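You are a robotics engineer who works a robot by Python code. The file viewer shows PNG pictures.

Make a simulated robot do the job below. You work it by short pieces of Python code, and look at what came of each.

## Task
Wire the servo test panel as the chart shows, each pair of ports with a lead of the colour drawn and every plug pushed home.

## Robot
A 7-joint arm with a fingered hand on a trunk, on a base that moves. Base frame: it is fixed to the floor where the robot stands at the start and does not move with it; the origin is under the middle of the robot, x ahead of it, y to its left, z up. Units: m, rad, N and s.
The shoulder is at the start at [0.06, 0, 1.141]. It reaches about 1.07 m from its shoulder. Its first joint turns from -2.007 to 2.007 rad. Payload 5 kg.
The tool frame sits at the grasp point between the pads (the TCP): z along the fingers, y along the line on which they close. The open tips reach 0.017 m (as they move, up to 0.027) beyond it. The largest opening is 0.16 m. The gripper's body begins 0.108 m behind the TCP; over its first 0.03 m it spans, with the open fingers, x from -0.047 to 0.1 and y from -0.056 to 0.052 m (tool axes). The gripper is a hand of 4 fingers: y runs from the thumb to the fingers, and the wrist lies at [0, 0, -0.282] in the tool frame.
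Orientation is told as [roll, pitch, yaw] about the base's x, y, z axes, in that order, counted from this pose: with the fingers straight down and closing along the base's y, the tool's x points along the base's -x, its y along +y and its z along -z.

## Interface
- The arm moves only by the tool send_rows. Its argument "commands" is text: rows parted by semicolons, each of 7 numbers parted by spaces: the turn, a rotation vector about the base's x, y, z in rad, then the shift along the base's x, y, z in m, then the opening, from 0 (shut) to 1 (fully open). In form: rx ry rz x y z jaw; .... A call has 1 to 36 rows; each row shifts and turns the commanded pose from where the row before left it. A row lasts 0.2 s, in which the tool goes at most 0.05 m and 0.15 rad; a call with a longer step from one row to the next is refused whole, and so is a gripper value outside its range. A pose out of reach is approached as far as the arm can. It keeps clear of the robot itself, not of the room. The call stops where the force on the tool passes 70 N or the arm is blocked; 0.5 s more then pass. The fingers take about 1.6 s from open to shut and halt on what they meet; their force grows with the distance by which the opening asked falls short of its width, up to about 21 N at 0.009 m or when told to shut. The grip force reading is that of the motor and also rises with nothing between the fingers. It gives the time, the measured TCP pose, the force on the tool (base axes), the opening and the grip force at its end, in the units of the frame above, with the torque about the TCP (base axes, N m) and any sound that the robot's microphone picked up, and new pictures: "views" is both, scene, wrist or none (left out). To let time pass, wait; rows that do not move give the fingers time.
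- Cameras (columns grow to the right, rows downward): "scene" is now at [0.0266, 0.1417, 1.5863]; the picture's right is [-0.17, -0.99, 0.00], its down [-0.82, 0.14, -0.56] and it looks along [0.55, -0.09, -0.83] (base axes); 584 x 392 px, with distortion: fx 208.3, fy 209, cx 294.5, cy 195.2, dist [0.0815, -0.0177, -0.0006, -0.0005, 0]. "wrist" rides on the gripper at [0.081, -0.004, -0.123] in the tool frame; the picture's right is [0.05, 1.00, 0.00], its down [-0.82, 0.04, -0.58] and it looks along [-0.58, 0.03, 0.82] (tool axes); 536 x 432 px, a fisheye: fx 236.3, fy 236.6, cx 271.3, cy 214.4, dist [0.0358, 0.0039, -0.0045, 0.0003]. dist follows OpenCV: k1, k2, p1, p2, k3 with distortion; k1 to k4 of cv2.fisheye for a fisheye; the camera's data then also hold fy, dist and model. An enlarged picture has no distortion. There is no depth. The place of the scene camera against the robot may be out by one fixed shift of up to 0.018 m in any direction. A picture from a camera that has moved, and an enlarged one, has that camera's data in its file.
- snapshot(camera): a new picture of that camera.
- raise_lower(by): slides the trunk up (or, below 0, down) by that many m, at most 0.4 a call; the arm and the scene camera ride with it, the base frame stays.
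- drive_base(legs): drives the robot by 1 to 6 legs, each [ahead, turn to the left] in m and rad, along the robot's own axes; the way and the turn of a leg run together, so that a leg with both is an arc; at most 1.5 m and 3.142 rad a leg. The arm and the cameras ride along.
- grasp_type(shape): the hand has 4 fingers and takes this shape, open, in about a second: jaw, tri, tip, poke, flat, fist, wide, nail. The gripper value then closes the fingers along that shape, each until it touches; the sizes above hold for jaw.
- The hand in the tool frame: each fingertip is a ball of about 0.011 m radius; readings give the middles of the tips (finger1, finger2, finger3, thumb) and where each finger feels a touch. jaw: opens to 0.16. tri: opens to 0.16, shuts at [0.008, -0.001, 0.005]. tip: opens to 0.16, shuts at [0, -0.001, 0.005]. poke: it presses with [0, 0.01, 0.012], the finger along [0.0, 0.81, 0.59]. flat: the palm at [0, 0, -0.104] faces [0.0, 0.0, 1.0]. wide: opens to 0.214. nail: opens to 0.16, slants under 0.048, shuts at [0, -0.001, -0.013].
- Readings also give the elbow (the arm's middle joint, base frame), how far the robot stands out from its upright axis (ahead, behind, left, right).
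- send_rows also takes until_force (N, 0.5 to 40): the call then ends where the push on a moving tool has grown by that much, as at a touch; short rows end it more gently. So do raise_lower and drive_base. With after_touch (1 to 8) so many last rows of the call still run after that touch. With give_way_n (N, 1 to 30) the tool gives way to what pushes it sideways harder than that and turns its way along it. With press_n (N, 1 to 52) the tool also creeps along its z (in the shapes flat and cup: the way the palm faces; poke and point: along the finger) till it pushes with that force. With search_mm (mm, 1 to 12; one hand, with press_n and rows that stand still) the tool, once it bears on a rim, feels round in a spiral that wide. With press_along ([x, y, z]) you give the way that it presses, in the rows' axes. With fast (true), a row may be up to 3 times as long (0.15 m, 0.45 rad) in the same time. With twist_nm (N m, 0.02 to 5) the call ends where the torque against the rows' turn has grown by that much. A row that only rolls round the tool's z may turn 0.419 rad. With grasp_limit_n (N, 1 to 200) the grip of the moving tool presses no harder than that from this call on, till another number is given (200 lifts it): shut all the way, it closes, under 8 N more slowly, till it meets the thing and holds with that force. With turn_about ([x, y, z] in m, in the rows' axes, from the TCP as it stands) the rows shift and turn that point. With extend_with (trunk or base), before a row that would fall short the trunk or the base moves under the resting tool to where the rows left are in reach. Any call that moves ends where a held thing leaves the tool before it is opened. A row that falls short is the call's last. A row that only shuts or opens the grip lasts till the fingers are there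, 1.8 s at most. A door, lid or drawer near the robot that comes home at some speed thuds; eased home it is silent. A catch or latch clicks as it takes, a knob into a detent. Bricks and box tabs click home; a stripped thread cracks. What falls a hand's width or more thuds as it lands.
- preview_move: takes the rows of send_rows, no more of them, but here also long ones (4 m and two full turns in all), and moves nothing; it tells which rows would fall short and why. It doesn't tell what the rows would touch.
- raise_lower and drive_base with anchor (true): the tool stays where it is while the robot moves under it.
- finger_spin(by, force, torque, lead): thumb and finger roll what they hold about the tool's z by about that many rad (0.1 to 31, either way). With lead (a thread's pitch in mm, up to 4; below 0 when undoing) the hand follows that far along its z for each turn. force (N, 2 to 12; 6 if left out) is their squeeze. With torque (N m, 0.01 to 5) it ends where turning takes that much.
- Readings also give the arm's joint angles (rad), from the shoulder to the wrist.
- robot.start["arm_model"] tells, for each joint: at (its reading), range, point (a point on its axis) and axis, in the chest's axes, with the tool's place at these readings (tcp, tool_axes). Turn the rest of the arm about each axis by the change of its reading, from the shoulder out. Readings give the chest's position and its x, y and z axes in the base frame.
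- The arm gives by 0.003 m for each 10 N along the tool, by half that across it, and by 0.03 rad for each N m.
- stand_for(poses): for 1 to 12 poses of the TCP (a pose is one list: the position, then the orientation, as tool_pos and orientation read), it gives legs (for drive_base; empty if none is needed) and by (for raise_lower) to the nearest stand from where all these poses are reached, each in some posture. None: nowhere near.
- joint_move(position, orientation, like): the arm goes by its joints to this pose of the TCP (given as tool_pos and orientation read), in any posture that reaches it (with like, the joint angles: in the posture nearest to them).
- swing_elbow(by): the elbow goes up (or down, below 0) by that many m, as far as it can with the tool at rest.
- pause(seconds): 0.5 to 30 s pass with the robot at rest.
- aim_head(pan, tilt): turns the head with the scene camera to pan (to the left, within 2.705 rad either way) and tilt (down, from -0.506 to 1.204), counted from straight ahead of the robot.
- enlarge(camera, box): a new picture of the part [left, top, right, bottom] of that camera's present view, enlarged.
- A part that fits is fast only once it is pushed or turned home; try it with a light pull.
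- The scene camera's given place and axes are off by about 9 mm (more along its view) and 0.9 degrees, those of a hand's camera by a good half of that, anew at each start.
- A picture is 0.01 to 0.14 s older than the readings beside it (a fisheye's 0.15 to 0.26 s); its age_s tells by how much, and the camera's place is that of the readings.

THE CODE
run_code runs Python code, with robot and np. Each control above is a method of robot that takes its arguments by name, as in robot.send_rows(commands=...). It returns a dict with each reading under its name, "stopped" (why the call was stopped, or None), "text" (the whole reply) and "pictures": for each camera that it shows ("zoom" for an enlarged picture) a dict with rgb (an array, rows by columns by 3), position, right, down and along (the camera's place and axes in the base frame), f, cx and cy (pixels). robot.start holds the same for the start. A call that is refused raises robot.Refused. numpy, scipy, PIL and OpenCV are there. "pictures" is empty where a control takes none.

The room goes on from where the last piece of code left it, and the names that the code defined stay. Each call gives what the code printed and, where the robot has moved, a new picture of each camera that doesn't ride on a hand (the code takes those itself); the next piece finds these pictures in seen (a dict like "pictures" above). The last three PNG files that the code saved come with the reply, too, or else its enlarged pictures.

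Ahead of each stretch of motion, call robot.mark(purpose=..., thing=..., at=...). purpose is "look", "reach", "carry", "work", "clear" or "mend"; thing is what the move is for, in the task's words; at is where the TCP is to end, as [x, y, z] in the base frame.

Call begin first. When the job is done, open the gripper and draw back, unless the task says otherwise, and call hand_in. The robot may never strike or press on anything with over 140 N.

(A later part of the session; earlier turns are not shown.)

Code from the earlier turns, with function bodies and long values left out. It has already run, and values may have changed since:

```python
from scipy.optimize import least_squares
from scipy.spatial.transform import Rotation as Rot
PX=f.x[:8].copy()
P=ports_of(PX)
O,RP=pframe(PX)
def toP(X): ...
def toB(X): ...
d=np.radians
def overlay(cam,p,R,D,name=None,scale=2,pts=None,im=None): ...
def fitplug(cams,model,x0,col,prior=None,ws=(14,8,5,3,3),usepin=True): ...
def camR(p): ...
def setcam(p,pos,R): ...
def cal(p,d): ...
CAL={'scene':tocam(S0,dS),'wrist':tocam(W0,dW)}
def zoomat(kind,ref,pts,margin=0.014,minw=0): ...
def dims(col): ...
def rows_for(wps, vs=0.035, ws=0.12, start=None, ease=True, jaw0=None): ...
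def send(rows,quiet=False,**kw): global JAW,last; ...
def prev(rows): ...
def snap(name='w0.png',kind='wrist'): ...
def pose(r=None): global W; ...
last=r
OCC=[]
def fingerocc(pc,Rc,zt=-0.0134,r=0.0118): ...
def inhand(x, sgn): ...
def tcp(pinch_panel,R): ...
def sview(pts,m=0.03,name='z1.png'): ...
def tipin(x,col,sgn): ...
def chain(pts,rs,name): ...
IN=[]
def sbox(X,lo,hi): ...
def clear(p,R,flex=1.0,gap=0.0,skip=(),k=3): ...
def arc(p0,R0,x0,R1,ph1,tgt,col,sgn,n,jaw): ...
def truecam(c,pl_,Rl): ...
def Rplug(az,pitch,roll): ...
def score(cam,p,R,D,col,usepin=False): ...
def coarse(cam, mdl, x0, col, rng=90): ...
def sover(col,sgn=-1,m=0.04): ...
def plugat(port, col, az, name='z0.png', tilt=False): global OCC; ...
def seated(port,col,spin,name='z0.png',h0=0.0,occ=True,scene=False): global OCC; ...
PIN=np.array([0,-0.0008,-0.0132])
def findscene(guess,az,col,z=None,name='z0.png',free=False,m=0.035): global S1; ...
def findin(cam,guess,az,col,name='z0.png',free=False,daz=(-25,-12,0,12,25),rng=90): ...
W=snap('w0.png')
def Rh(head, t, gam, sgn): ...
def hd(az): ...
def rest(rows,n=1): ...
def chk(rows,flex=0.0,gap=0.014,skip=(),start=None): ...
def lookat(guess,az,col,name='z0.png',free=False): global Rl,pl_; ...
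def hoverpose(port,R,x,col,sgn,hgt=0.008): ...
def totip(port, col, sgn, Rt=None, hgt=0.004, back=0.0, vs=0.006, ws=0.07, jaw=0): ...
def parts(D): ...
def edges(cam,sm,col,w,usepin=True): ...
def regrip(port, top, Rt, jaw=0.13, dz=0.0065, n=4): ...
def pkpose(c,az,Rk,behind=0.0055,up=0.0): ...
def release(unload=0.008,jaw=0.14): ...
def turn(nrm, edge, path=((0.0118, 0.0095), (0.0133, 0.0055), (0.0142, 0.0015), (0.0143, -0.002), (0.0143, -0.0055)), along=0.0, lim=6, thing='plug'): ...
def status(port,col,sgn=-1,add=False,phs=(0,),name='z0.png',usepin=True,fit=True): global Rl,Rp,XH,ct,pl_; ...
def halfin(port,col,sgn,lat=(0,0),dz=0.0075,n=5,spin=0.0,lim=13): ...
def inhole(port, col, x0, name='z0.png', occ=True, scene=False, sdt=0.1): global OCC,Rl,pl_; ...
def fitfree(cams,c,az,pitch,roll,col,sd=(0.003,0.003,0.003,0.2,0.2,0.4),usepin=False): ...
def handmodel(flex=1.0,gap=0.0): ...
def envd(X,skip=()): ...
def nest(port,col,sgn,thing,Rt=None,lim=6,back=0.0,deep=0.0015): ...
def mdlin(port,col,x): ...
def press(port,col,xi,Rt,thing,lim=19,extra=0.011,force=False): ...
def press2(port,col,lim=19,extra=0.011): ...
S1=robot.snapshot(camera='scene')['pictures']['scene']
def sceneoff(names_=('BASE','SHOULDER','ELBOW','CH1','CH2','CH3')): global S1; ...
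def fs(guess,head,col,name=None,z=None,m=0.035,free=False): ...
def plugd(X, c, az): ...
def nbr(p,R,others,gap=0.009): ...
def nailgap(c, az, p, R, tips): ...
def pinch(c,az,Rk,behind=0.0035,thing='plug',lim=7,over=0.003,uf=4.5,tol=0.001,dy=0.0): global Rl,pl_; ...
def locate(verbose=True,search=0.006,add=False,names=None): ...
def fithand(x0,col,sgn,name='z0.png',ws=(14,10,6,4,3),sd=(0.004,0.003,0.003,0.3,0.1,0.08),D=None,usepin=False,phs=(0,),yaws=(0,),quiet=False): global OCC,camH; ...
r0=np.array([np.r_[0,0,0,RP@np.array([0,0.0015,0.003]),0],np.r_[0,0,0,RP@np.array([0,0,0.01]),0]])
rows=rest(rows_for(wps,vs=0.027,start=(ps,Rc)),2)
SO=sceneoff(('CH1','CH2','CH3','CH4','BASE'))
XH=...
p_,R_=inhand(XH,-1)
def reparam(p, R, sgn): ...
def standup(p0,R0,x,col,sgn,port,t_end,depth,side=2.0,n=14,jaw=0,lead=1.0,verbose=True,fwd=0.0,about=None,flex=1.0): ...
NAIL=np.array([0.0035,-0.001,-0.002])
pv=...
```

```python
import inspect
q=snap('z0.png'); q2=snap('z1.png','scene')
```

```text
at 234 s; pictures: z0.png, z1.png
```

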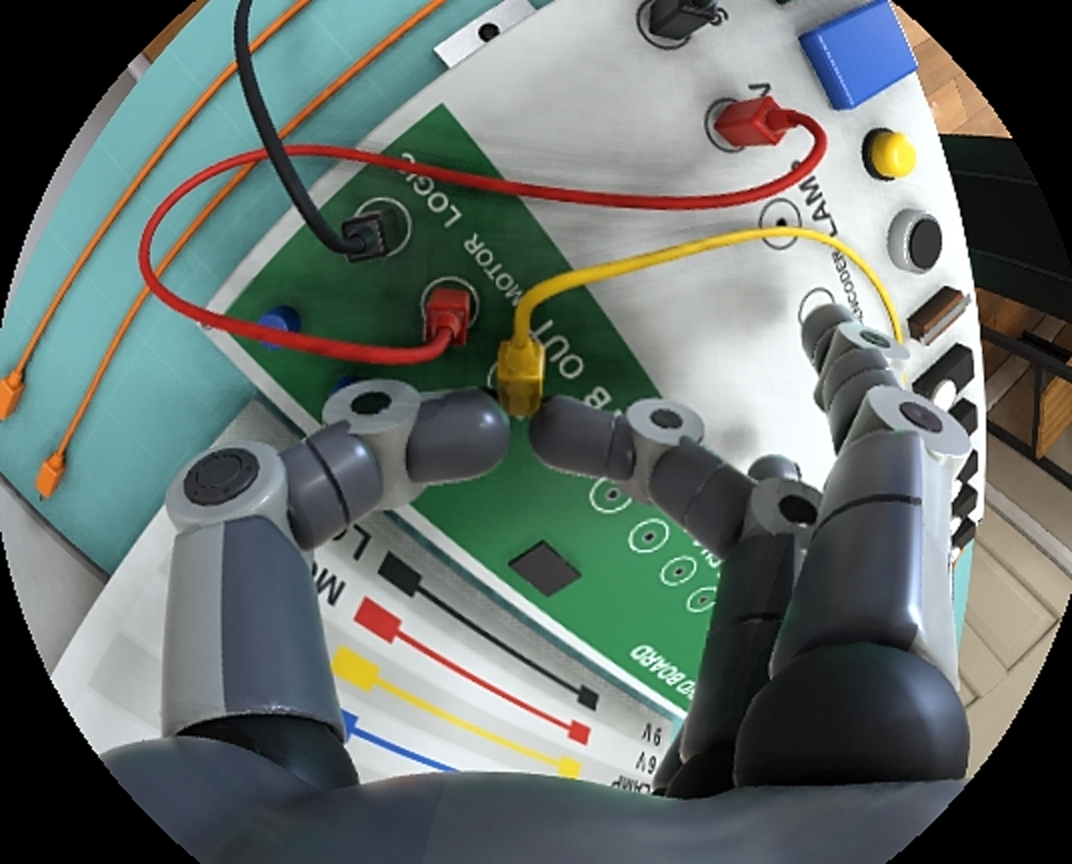

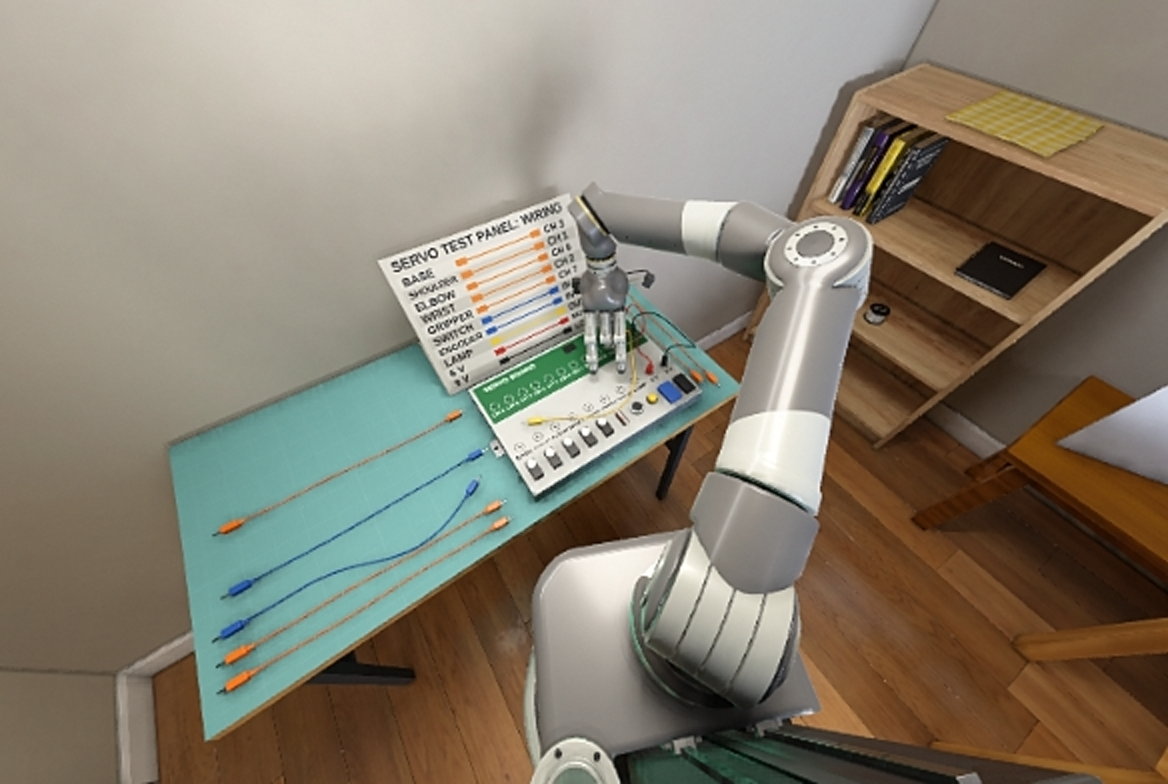

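```python
pl_,Rl=locate(); pc,Rc=pose(); off=pc-pl_
pp=toP(pl_+Rl@PIN); print(pp)
R1_=Rh(-97,32,5,-1); pe=hoverpose('OUT',R1_,XH,'yellow',-1,0.014); print(toP(pe+R1_@PIN))
Ra=Rh(40,8,8,-1); Rb=Rh(-25,14,8,-1); Rc_=Rh(-85,26,7,-1)
wps=[(tcp(pp+[-0.005,0.012,0.035],Ra),Ra,0),(tcp([0.098,-0.085,0.088],Rb),Rb,0),(tcp([0.108,-0.092,0.078],Rc_),Rc_,0),(pe,R1_,0)]
rows=rest(rows_for(wps,vs=0.02,ws=0.13),1); chk(rows,flex=1,gap=0,skip=('OUT',)); prev(rows)
```

```text
rings 9 shift [-0.9 -1.3 -0.3] rot [-0.3  0.7 -0.8] rms 0.28
[ 0.11513141 -0.11795411  0.03941961]
[ 0.11094033 -0.1170867   0.03904768]
n 24 clear [('outer-1/chart', 12.7), ('nail/MOTOR', 14.1), ('outer-1/chart', 16.3)] end outer-1/chart 12.7
every row is in reach
fingertips at the last pose, as now bent (base frame): [[0.848, -0.207, 0.905], [0.773, -0.252, 0.896], [0.858, -0.257, 0.873], [0.745, -0.257, 0.895]]
at 234 s; pictures: scene, 1130_zoom.png, 1131_zoom.png, 1132_zoom.png
```

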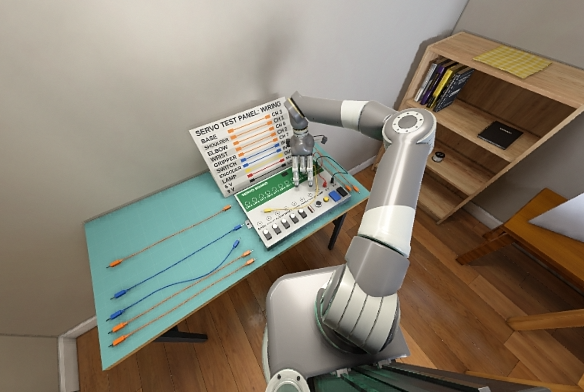

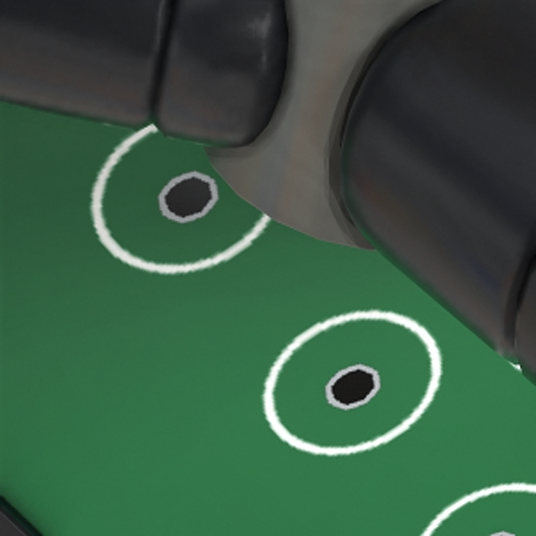

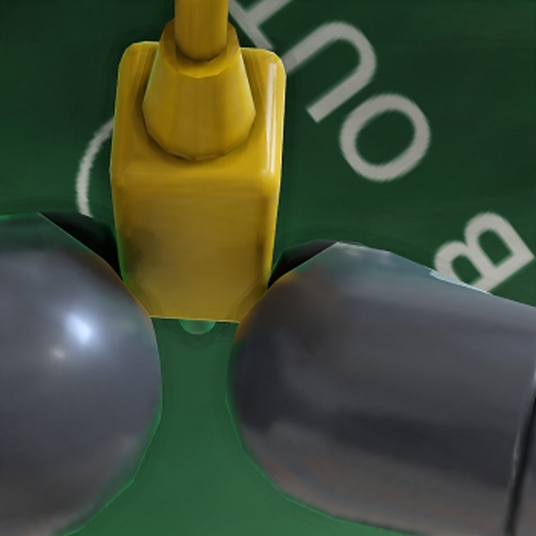

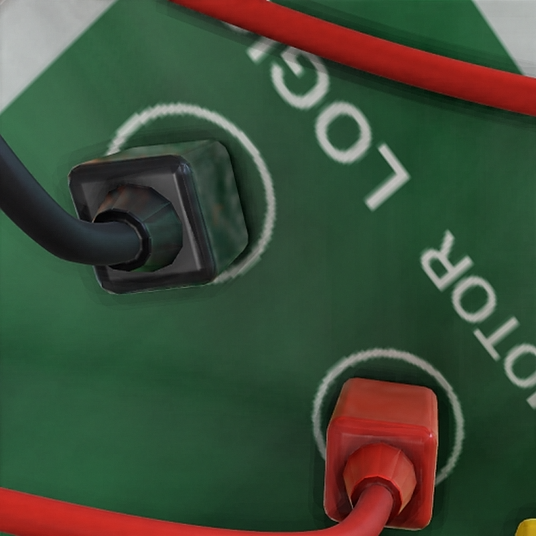

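```python
robot.mark(purpose='mend',thing='yellow lead, first plug, to OUT',at=list(pe))
send(rows,grasp_limit_n=7); status('OUT','yellow',-1,phs=(0,-10,10),usepin=False); q=snap('z1.png')
```

```text
stop:  | t 238.7 TCP [ 0.1142 -0.1079  0.0269] F [-0.3 -0.1  0.1] M [-0.05  0.    0.  ] gap 0.0046 grip 7.1 q [ 1.02  1.52  1.48  1.49 -1.44  1.59 -0.42]
   touch: [-, [0.0038, 0.0054, -0.0016], -, [0.0036, -0.0067, -0.0023]]
in hand: behind -1.9 side 0.2 off 13.4 mm; pivot 34.1 yaw -0.2 roll 0.6 deg; n=144 score=136
rings 12 shift [-1.5  0.7  0.5] rot [5.5 0.9 9. ] rms 0.62
tip centre - hole (mm) [ 0.29  2.78 11.93] axis [ 0.034 -0.412 -0.911] off vertical 24.4 [('outer-1/chart', 12.4), ('outer-1/panel', 15.5), ('finger/MOTOR', 20.2)]
at 239 s; pictures: scene, z0.png, z1.png
```

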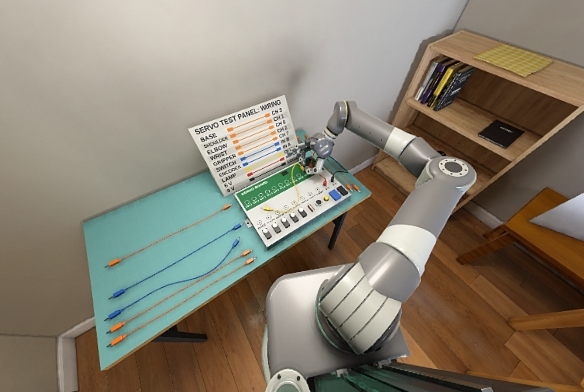

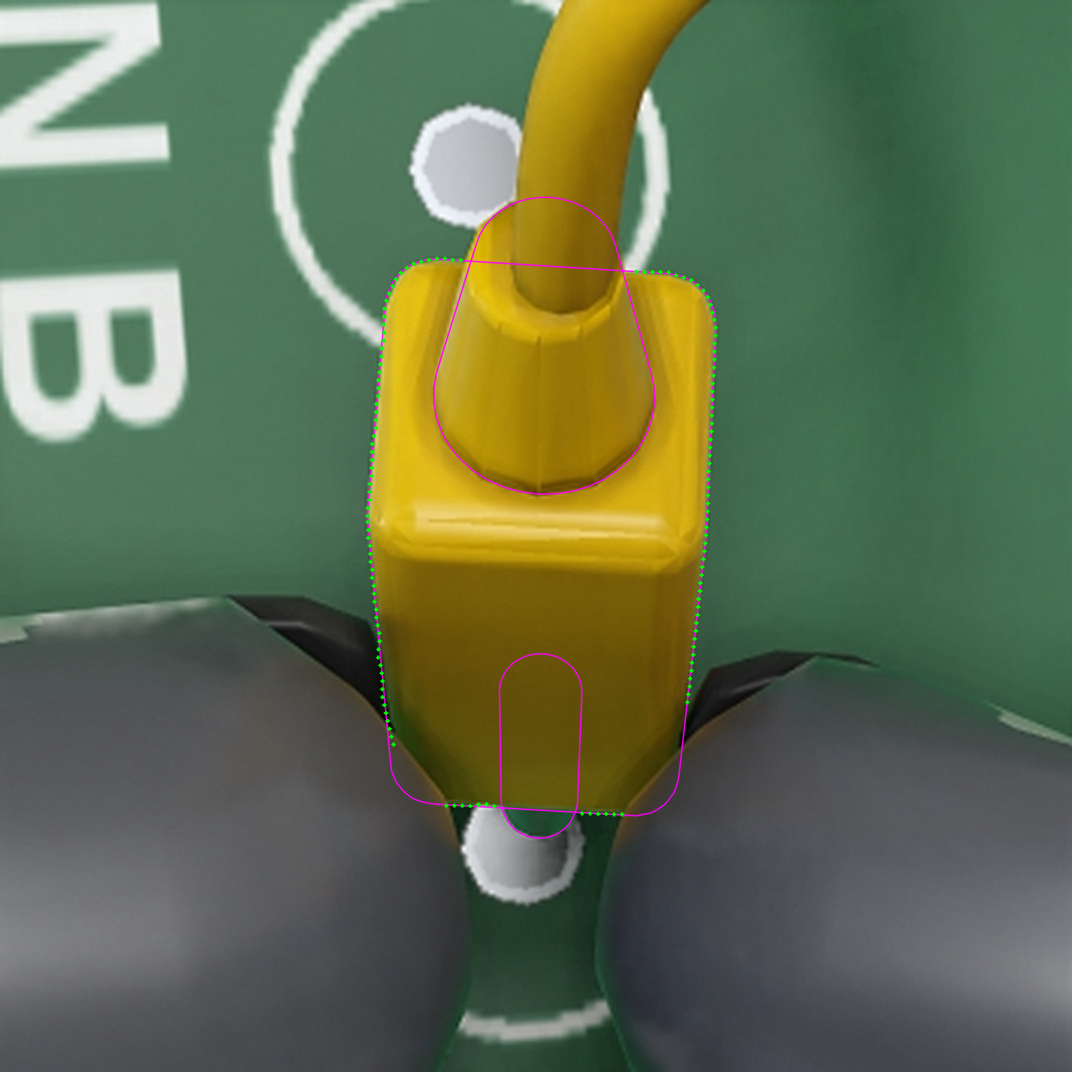

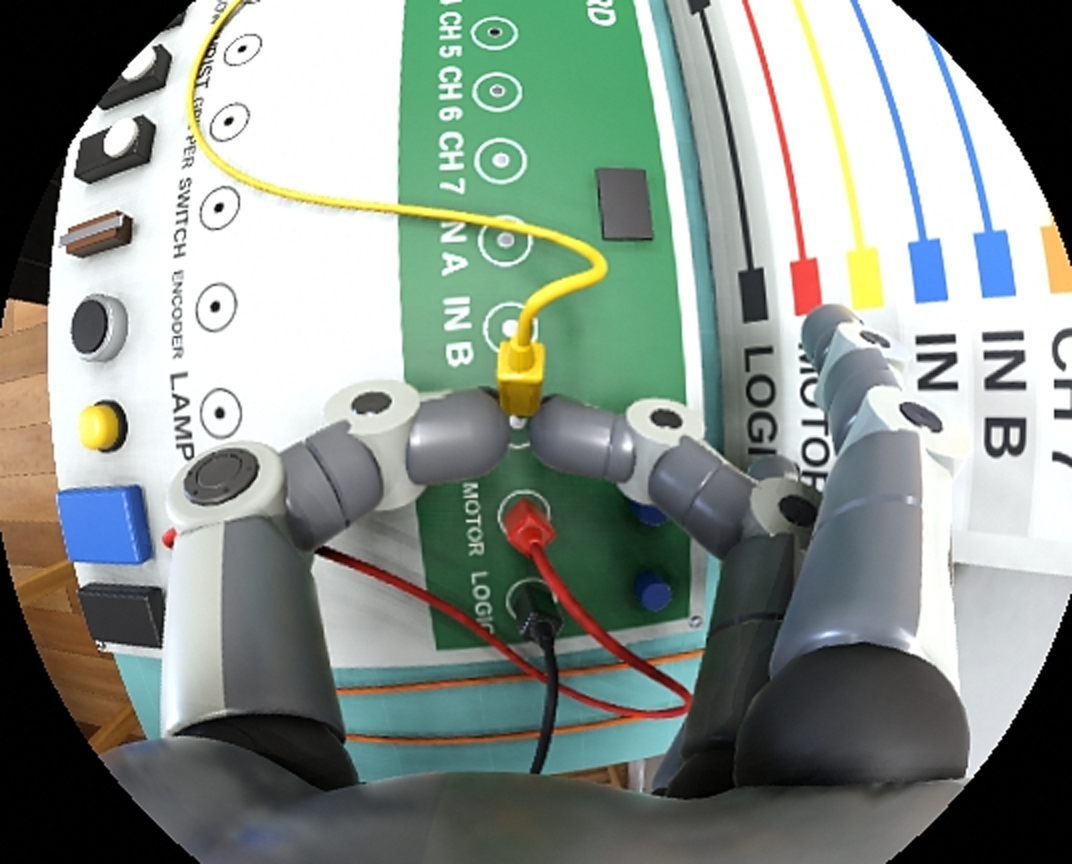

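```python
status('OUT','yellow',-1,usepin=True)
nest('OUT','yellow',-1,'yellow lead, first plug, into OUT',lim=7)
rows,x1=standup(pl_,Rl,XH,'yellow',-1,'OUT',26,0.0005,side=2.0,about=NAIL,n=10)
```

```text
in hand: behind -1.8 side 0.2 off 13.4 mm; pivot 34.1 yaw -0.1 roll 0.7 deg; n=156 score=146
rings 12 shift [-1.5  0.7  0.5] rot [5.5 1.  9. ] rms 0.62
tip centre - hole (mm) [ 0.34  2.8  11.87] axis [ 0.035 -0.412 -0.911] off vertical 24.4 [('outer-1/chart', 12.4), ('outer-1/panel', 15.5), ('finger/MOTOR', 20.2)]
stop:  | t 240.5 TCP [ 0.114  -0.1124  0.0143] F [ 1.  -0.9  2.2] M [-0.    0.02  0.  ] gap 0.0047 grip 7.0 q [ 1.02  1.53  1.46  1.48 -1.44  1.57 -0.43]
   mean force: [-0.05, 0.31, 2.02] | touch: [-, [0.004, 0.0054, -0.0018], -, [0.0036, -0.0069, -0.0021]]
rings 11 shift [-0.7  0.5 -0. ] rot [-0.6 -1.2 -1.1] rms 0.28
tip centre - hole (mm) [-0.29 -0.89 -0.49] axis [ 0.03  -0.418 -0.908] off vertical 24.8 [('outer-1/chart', 7.2), ('outer-1/panel', 8.6), ('nail/panel', 10.7)]
pivot by 30 [('outer-1/chart', 7.2), ('outer-1/chart', 7.5), ('outer-1/chart', 7.7), ('outer-1/panel', 7.5), ('outer-1/panel', 6.9), ('outer-1/panel', 6.4)] then [ 3.3  0.2 10.3] roll 1.8 7 mm lower: [('outer-1/panel', 3.9), ('outer-1/chart', 4.3), ('finger/parts', 5.6)]
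at 241 s; pictures: scene, z0.png
```

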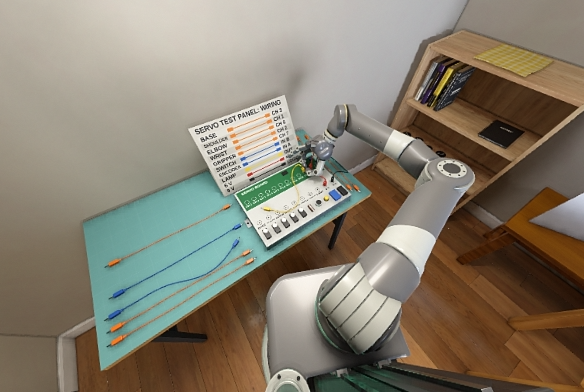

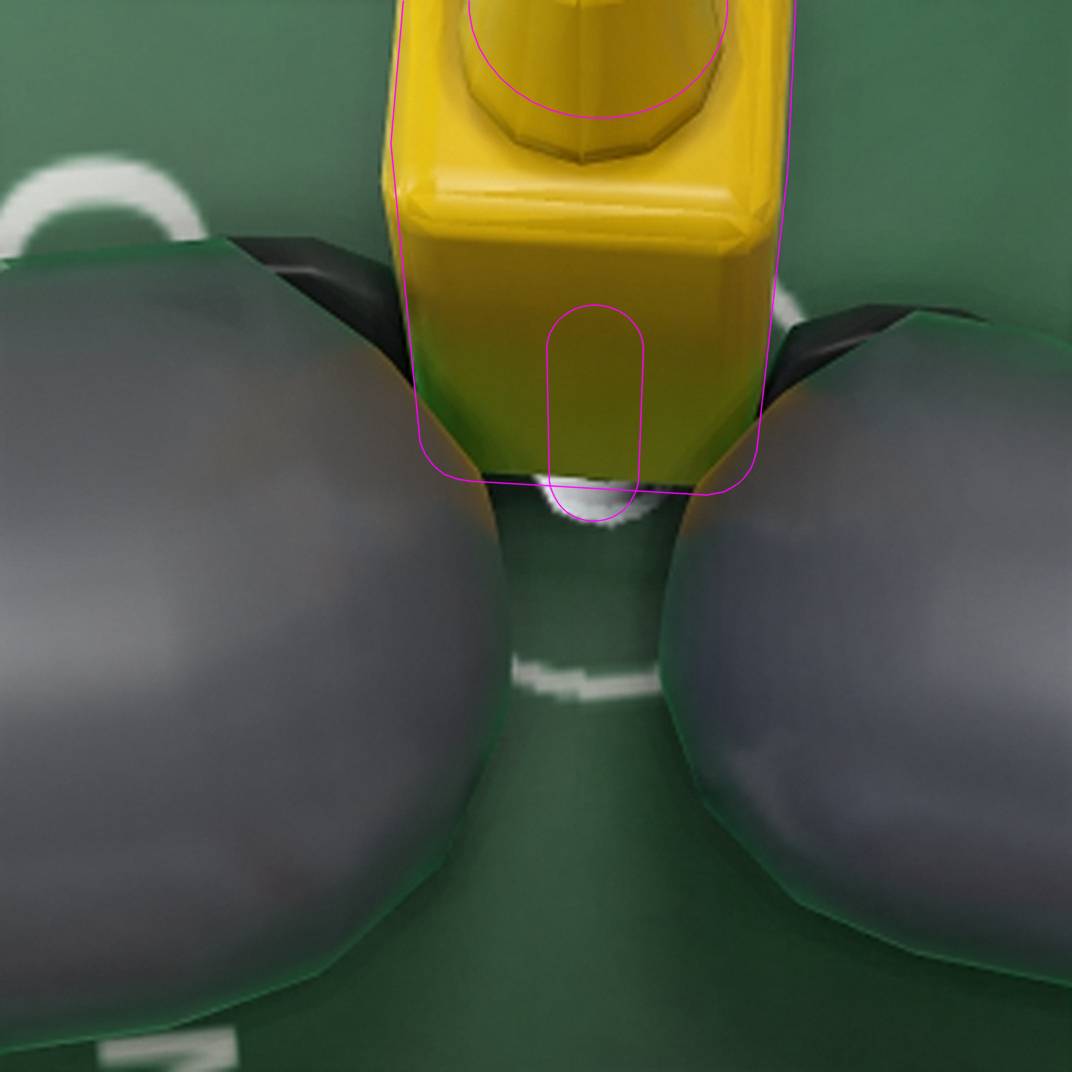

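```python
XH0=XH.copy(); status('OUT','yellow',-1,usepin=False); sover('yellow',-1)
rows,x1=standup(pl_,Rl,XH,'yellow',-1,'OUT',27,0.0007,side=2.0,about=NAIL,n=10)
```

```text
in hand: behind -2.1 side 0.0 off 12.7 mm; pivot 38.3 yaw 0.3 roll 1.3 deg; n=145 score=137
rings 11 shift [-0.7  0.5 -0. ] rot [-0.6 -1.3 -1.1] rms 0.27
tip centre - hole (mm) [-0.06  0.41  0.34] axis [ 0.049 -0.351 -0.935] off vertical 20.8 [('outer-1/chart', 7.2), ('outer-1/panel', 8.6), ('nail/panel', 10.7)]
pivot by 25 [('outer-1/chart', 7.2), ('outer-1/chart', 7.3), ('outer-1/chart', 7.2), ('outer-1/panel', 6.6), ('outer-1/panel', 5.9), ('outer-1/panel', 5.2)] then [2.1 0.  9.9] roll 1.2 7 mm lower: [('outer-1/panel', 2.7), ('outer-1/chart', 3.0), ('finger/parts', 4.5)]
at 241 s; pictures: z0.png, z1.png
```

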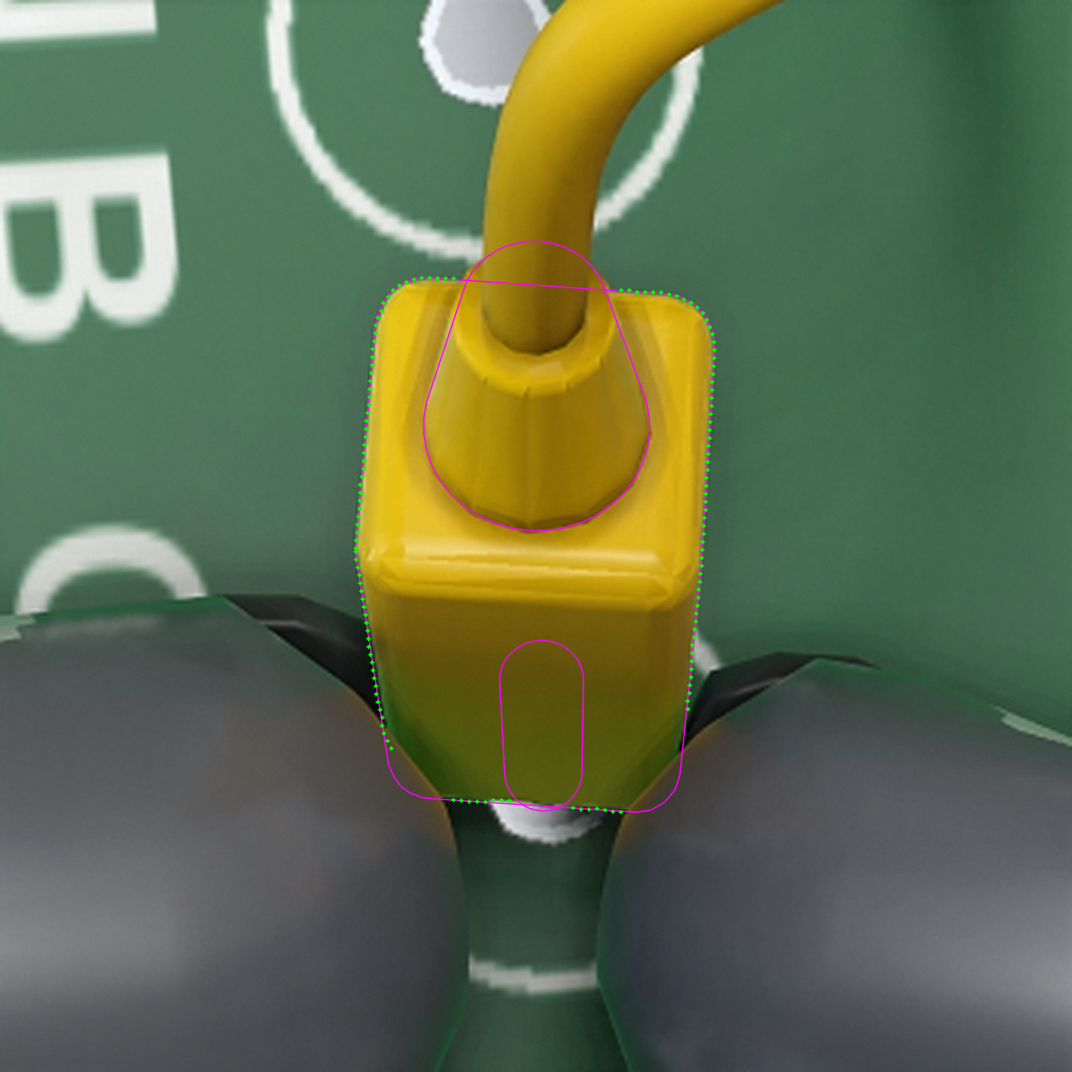

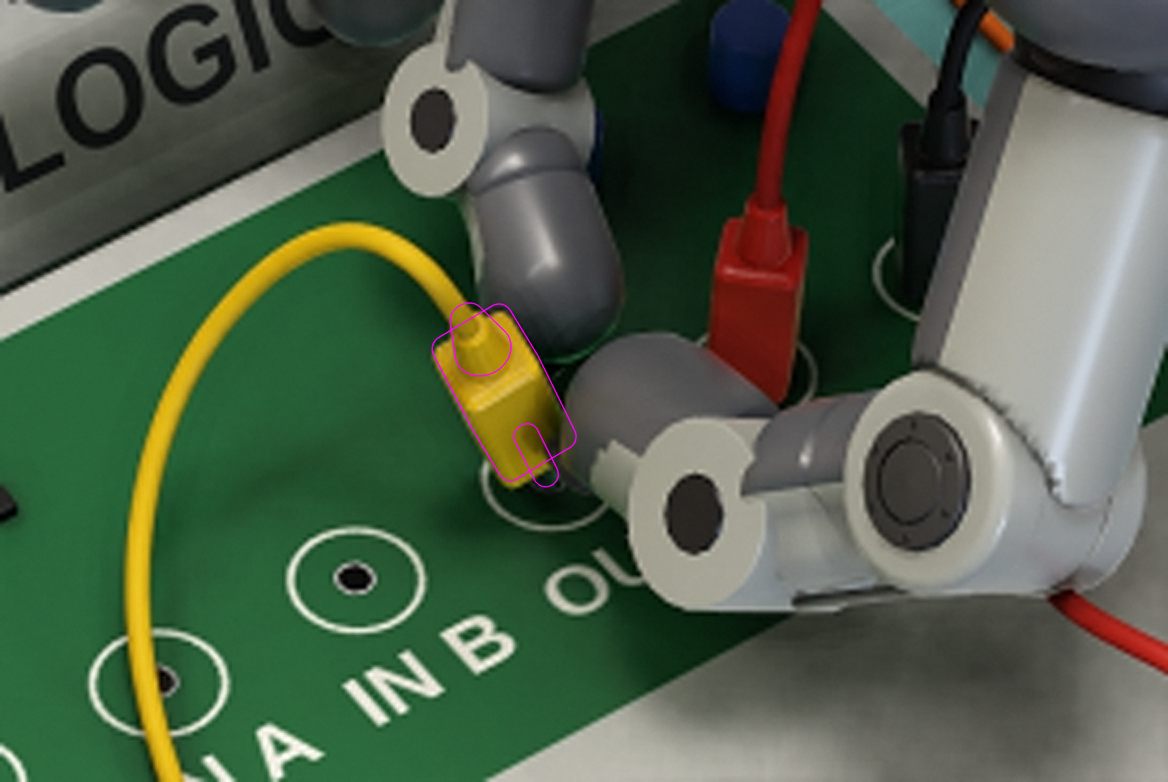

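```python
robot.mark(purpose='work',thing='yellow lead, first plug, into OUT',at=list(standup.end[0]))
send(rest(rows,1),grasp_limit_n=6,until_force=6); XH=x1; status('OUT','yellow',-1,usepin=False,phs=(0,-8)); sover('yellow',-1)
```

```text
stop:  | t 243.2 TCP [ 0.1132 -0.1198  0.0133] F [1.2 0.3 1.4] M [-0.03 -0.    0.  ] gap 0.0046 grip 3.4 q [ 0.96  1.48  1.42  1.45 -1.46  1.61 -0.39]
   touch: [-, [0.0043, 0.0047, -0.0025], -, [0.0035, -0.0068, -0.0039]]
in hand: behind -1.4 side -0.8 off 12.8 mm; pivot 64.1 yaw -0.6 roll 3.0 deg; n=130 score=111
rings 10 shift [0.3 0.1 0.2] rot [ 0.5 -0.2 -1.9] rms 0.25
tip centre - hole (mm) [-1.08  3.89  2.17] axis [ 0.014  0.023 -1.   ] off vertical 1.5 [('outer-1/panel', 4.5), ('outer-1/chart', 6.3), ('finger/MOTOR', 7.9)]
at 243 s; pictures: scene, z0.png, z1.png
```

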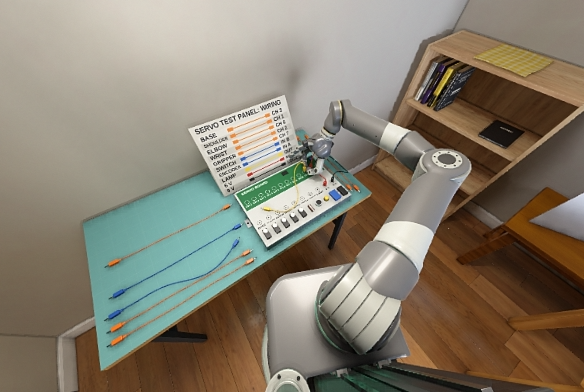

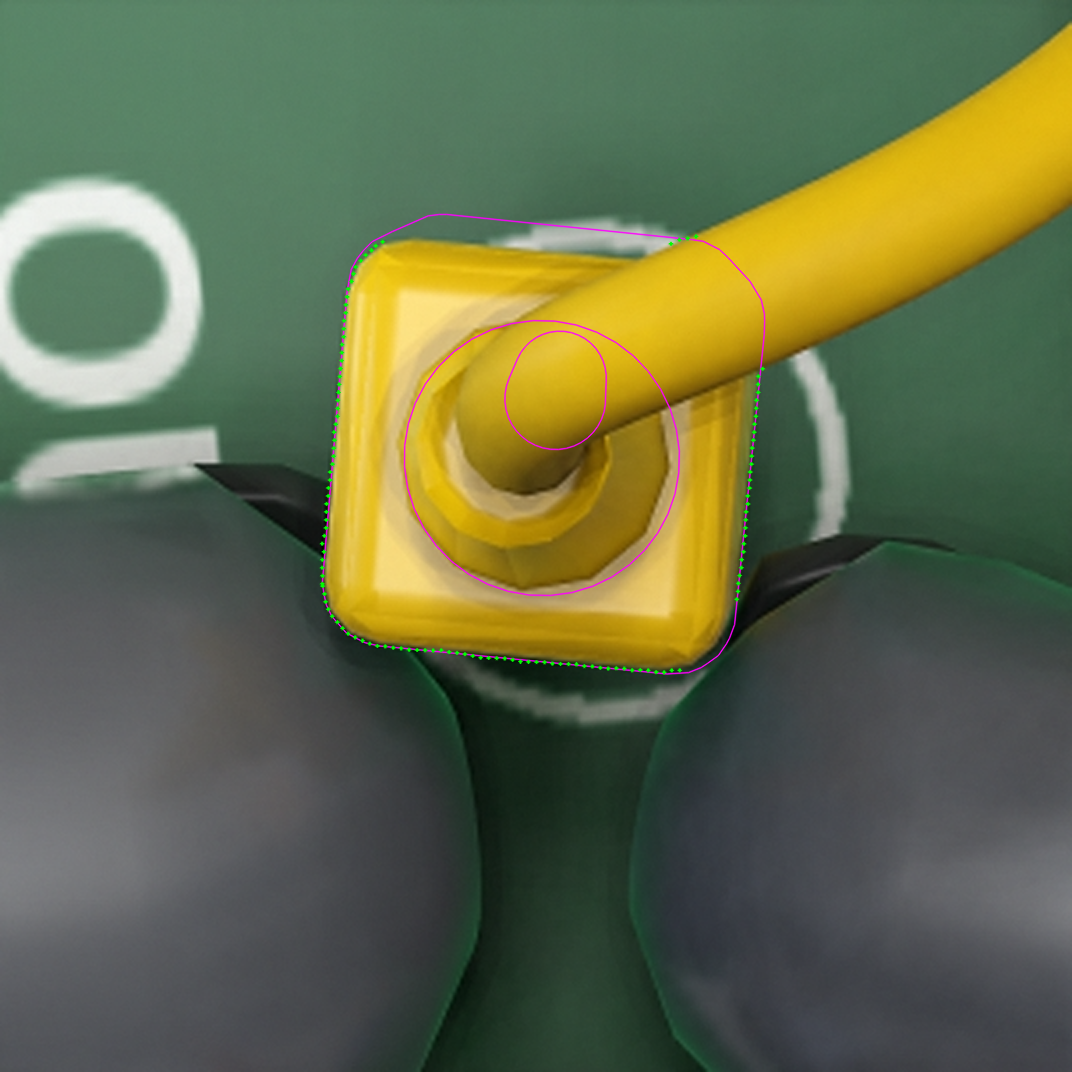

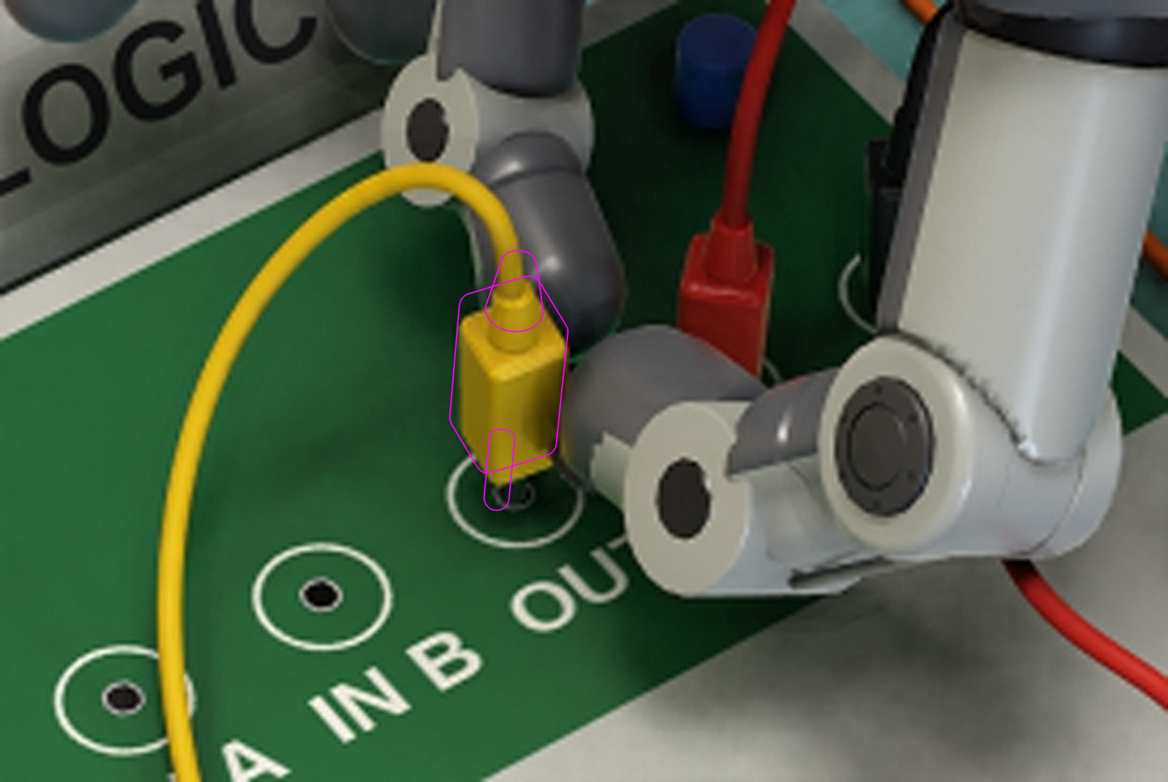

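```python
def inhole2(port,col,x0,sdt=0.15):
    global OCC,pl_,Rl,SO
    pl_,Rl=locate(verbose=False)
    def mdl(x): return mdlin(port,col,x)
    pts=[P[port],P[port]+[0,0,0.034+x0[0]]]
    cw=truecam(cal(zoomat('wrist',W,pts,0.012),CAL['wrist']),pl_,Rl)
    near=sorted(P,key=lambda n:np.linalg.norm(P[n]-P[port]))[1:8]; SO=sceneoff([n for n in near if n not in IN])
    cs=cal(zoomat('scene',S1,pts,0.014),CAL['scene']); cs=setcam(cs,cs['position']-SO,camR(cs))
    OCC=fingerocc(pl_,Rl,PIN[2],r=0.0108); x0=np.array(x0,float)
    x,E,f=fitplug([cw,cs],mdl,x0,col,prior=lambda x:(x-x0)/np.array([0.005,0.3,sdt,sdt]),ws=(14,10,6,4,3),usepin=False); OCC=[]
    for k,(c_,e_) in enumerate(zip([cw,cs],E)): overlay(c_,*mdl(x),name='z%d.png'%k,pts=[q for _,q in e_])
    print(port,'gap %.2f mm spin %.0f tilt u %.1f v %.1f deg'%(x[0]*1000,np.degrees(x[1]-PX[3]),*np.degrees(x[2:])),[len(e) for e in E],'pinch',((pl_+Rl@PIN-P[port])@RP*1000).round(1)); return x
xi=inhole2('OUT','yellow',[0.011,PX[3]+d(-97),-0.03,0.08])
print(dims('yellow'))
```

```text
scene off [-0.8  0.3  0. ] 3
Traceback (most recent call last):
  File "code150", line 13, in <module>
    xi=inhole2('OUT','yellow',[0.011,PX[3]+d(-97),-0.03,0.08])
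  File "code150", line 8, in inhole2
    cs=cal(zoomat('scene',S1,pts,0.014),CAL['scene']); cs=setcam(cs,cs['position']-SO,camR(cs))
  File "code14", line 7, in cal
    R=camR(p); return setcam(p,np.array(p['position'])+R@d[:3],R@Rot.from_rotvec(d[3:6]).as_matrix())
  File "code14", line 3, in camR
    M=np.stack([p['right'],p['down'],p['along']],1); U,_,V=np.linalg.svd(M); return U@V
                ~^^^^^^^^^
TypeError: 'NoneType' object is not subscriptable
at 243 s; pictures: 1207_zoom.png, 1208_zoom.png, 1210_zoom.png
```

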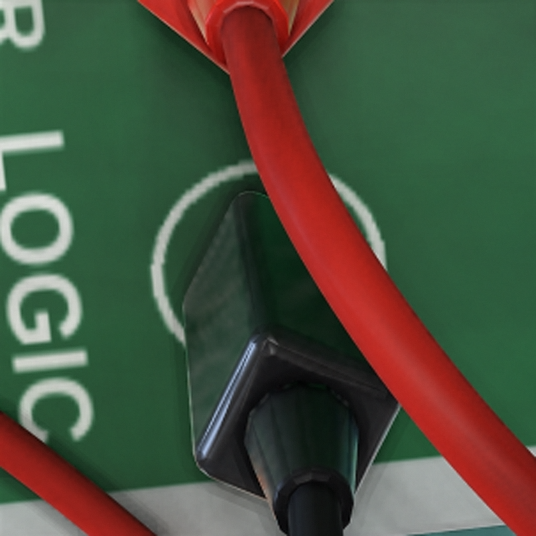

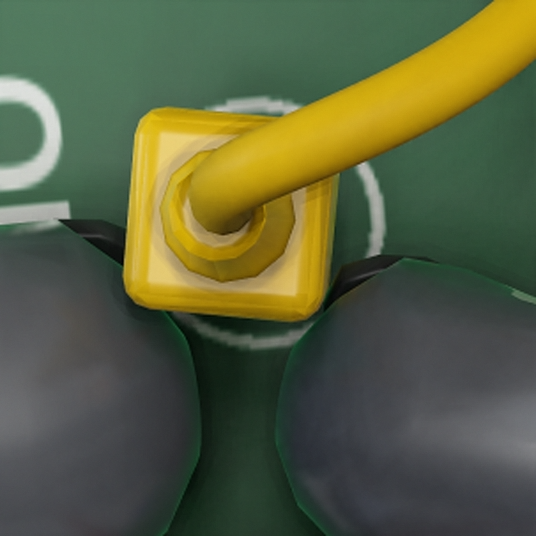

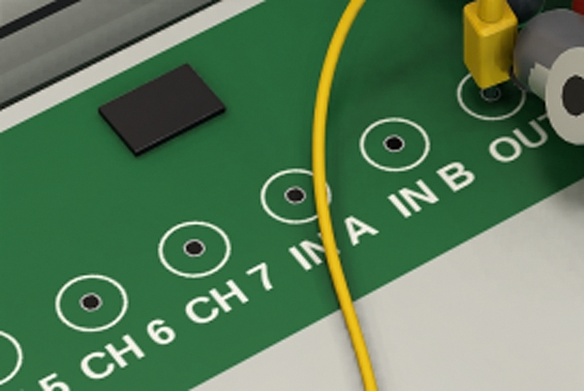

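```python
def inhole2(port,col,x0,sdt=0.15):
    global OCC,pl_,Rl,SO
    pl_,Rl=locate(verbose=False)
    def mdl(x): return mdlin(port,col,x)
    pts=[P[port],P[port]+[0,0,0.034+x0[0]]]
    cw=truecam(cal(zoomat('wrist',W,pts,0.012),CAL['wrist']),pl_,Rl)
    near=sorted(P,key=lambda n:np.linalg.norm(P[n]-P[port]))[1:8]; SO=sceneoff([n for n in near if n not in IN])
    cs=cal(zoomat('scene',S1,pts,0.035,minw=24),CAL['scene']); cs=setcam(cs,cs['position']-SO,camR(cs))
    OCC=fingerocc(pl_,Rl,PIN[2],r=0.0108); x0=np.array(x0,float)
    x,E,f=fitplug([cw,cs],mdl,x0,col,prior=lambda x:(x-x0)/np.array([0.005,0.3,sdt,sdt]),ws=(14,10,6,4,3),usepin=False); OCC=[]
    for k,(c_,e_) in enumerate(zip([cw,cs],E)): overlay(c_,*mdl(x),name='z%d.png'%k,pts=[q for _,q in e_])
    print(port,'gap %.2f mm spin %.0f tilt u %.1f v %.1f deg'%(x[0]*1000,np.degrees(x[1]-PX[3]),*np.degrees(x[2:])),[len(e) for e in E],'pinch',((pl_+Rl@PIN-P[port])@RP*1000).round(1)); return x
xi=inhole2('OUT','yellow',[0.009,PX[3]+d(-97),-0.03,0.08])
print(dims('yellow'))
```

```text
scene off [-0.8  0.3  0. ] 3
OUT gap 12.27 mm spin -101 tilt u -2.8 v 4.6 deg [160, 29] pinch [-3.  -9.4 25.7]
[0.013, 0.006, 0.006, 0.0018, 0.014, 0.00175, 0.0016]
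at 243 s; pictures: z0.png, z1.png
```

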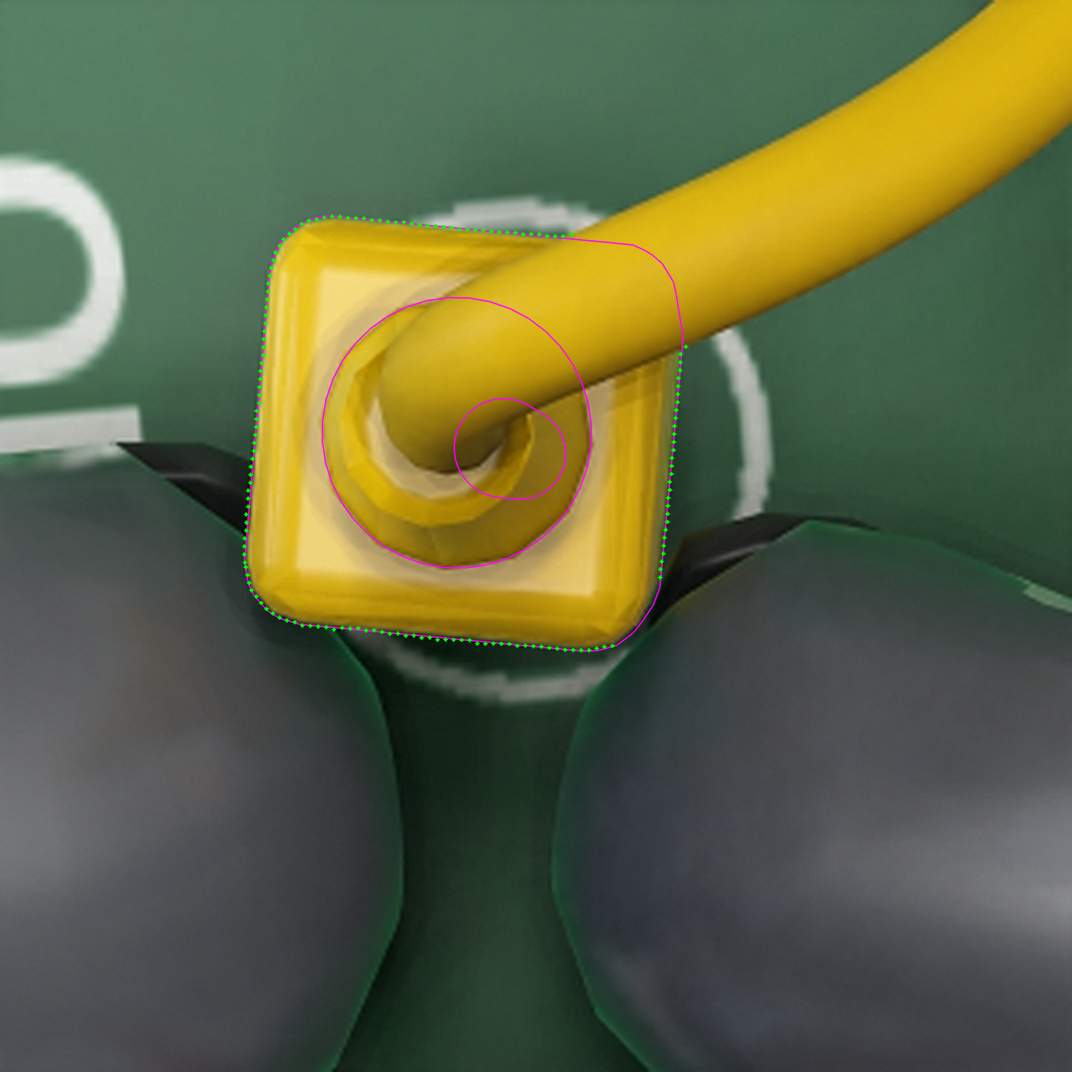

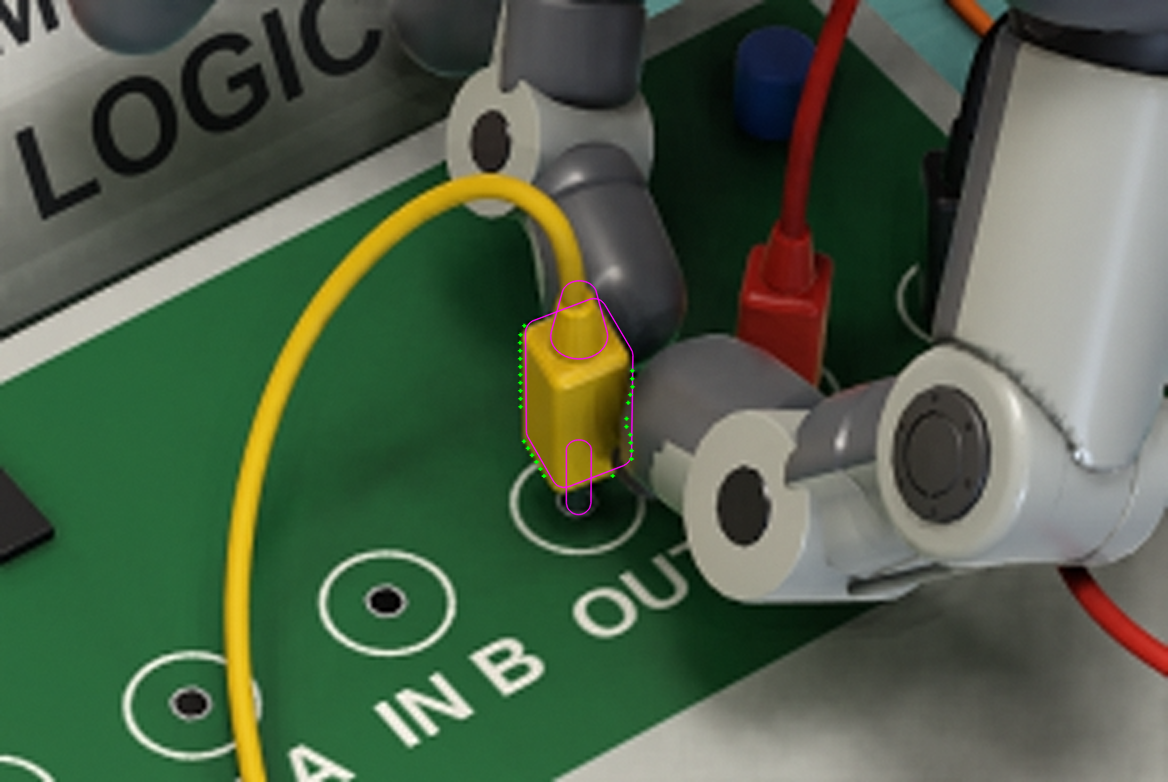

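```python
def slidein(port,col,xi,dz=0.007,lim=13,uf=10,arm=0.02,n=5,k=1.0):
    lat=-np.array([xi[2],xi[3],0])*arm*k
    rows=np.array([np.r_[0,0,0,RP@lat+[0,0,-0.0005],0]]+[[0,0,0,0,0,-dz/n,0]]*n,float); chk(rows,flex=1,gap=0,start=(pl_,Rl),skip=(port,))
    send(rest(rows,1),grasp_limit_n=lim,until_force=uf)
robot.mark(purpose='work',thing='yellow lead, first plug, into OUT',at=list(pose()[0]-[0,0,0.007]))
slidein('OUT','yellow',xi,dz=0.0065,lim=12); xi=inhole2('OUT','yellow',[0.006,xi[1],0,0])
```

```text
n 6 clear [('outer-1/chart', 2.0), ('outer-1/chart', 2.6), ('outer-1/chart', 3.3)] end outer-1/chart 2.0
stop:  | t 244.8 TCP [ 0.1138 -0.1213  0.008 ] F [-1.5 -0.2  4. ] M [ 0.04  0.02 -0.02] gap 0.0042 grip 12.4 q [ 0.96  1.48  1.41  1.44 -1.46  1.61 -0.4 ]
   touch: [-, [0.0057, 0.0052, -0.0029], -, [0.0034, -0.007, -0.0024]]
scene off [-0.9  0.4  0. ] 3
OUT gap 6.83 mm spin -97 tilt u 2.5 v -0.9 deg [148, 38] pinch [ -1.4 -11.8  19.9]
at 245 s; pictures: scene, z0.png, z1.png
```

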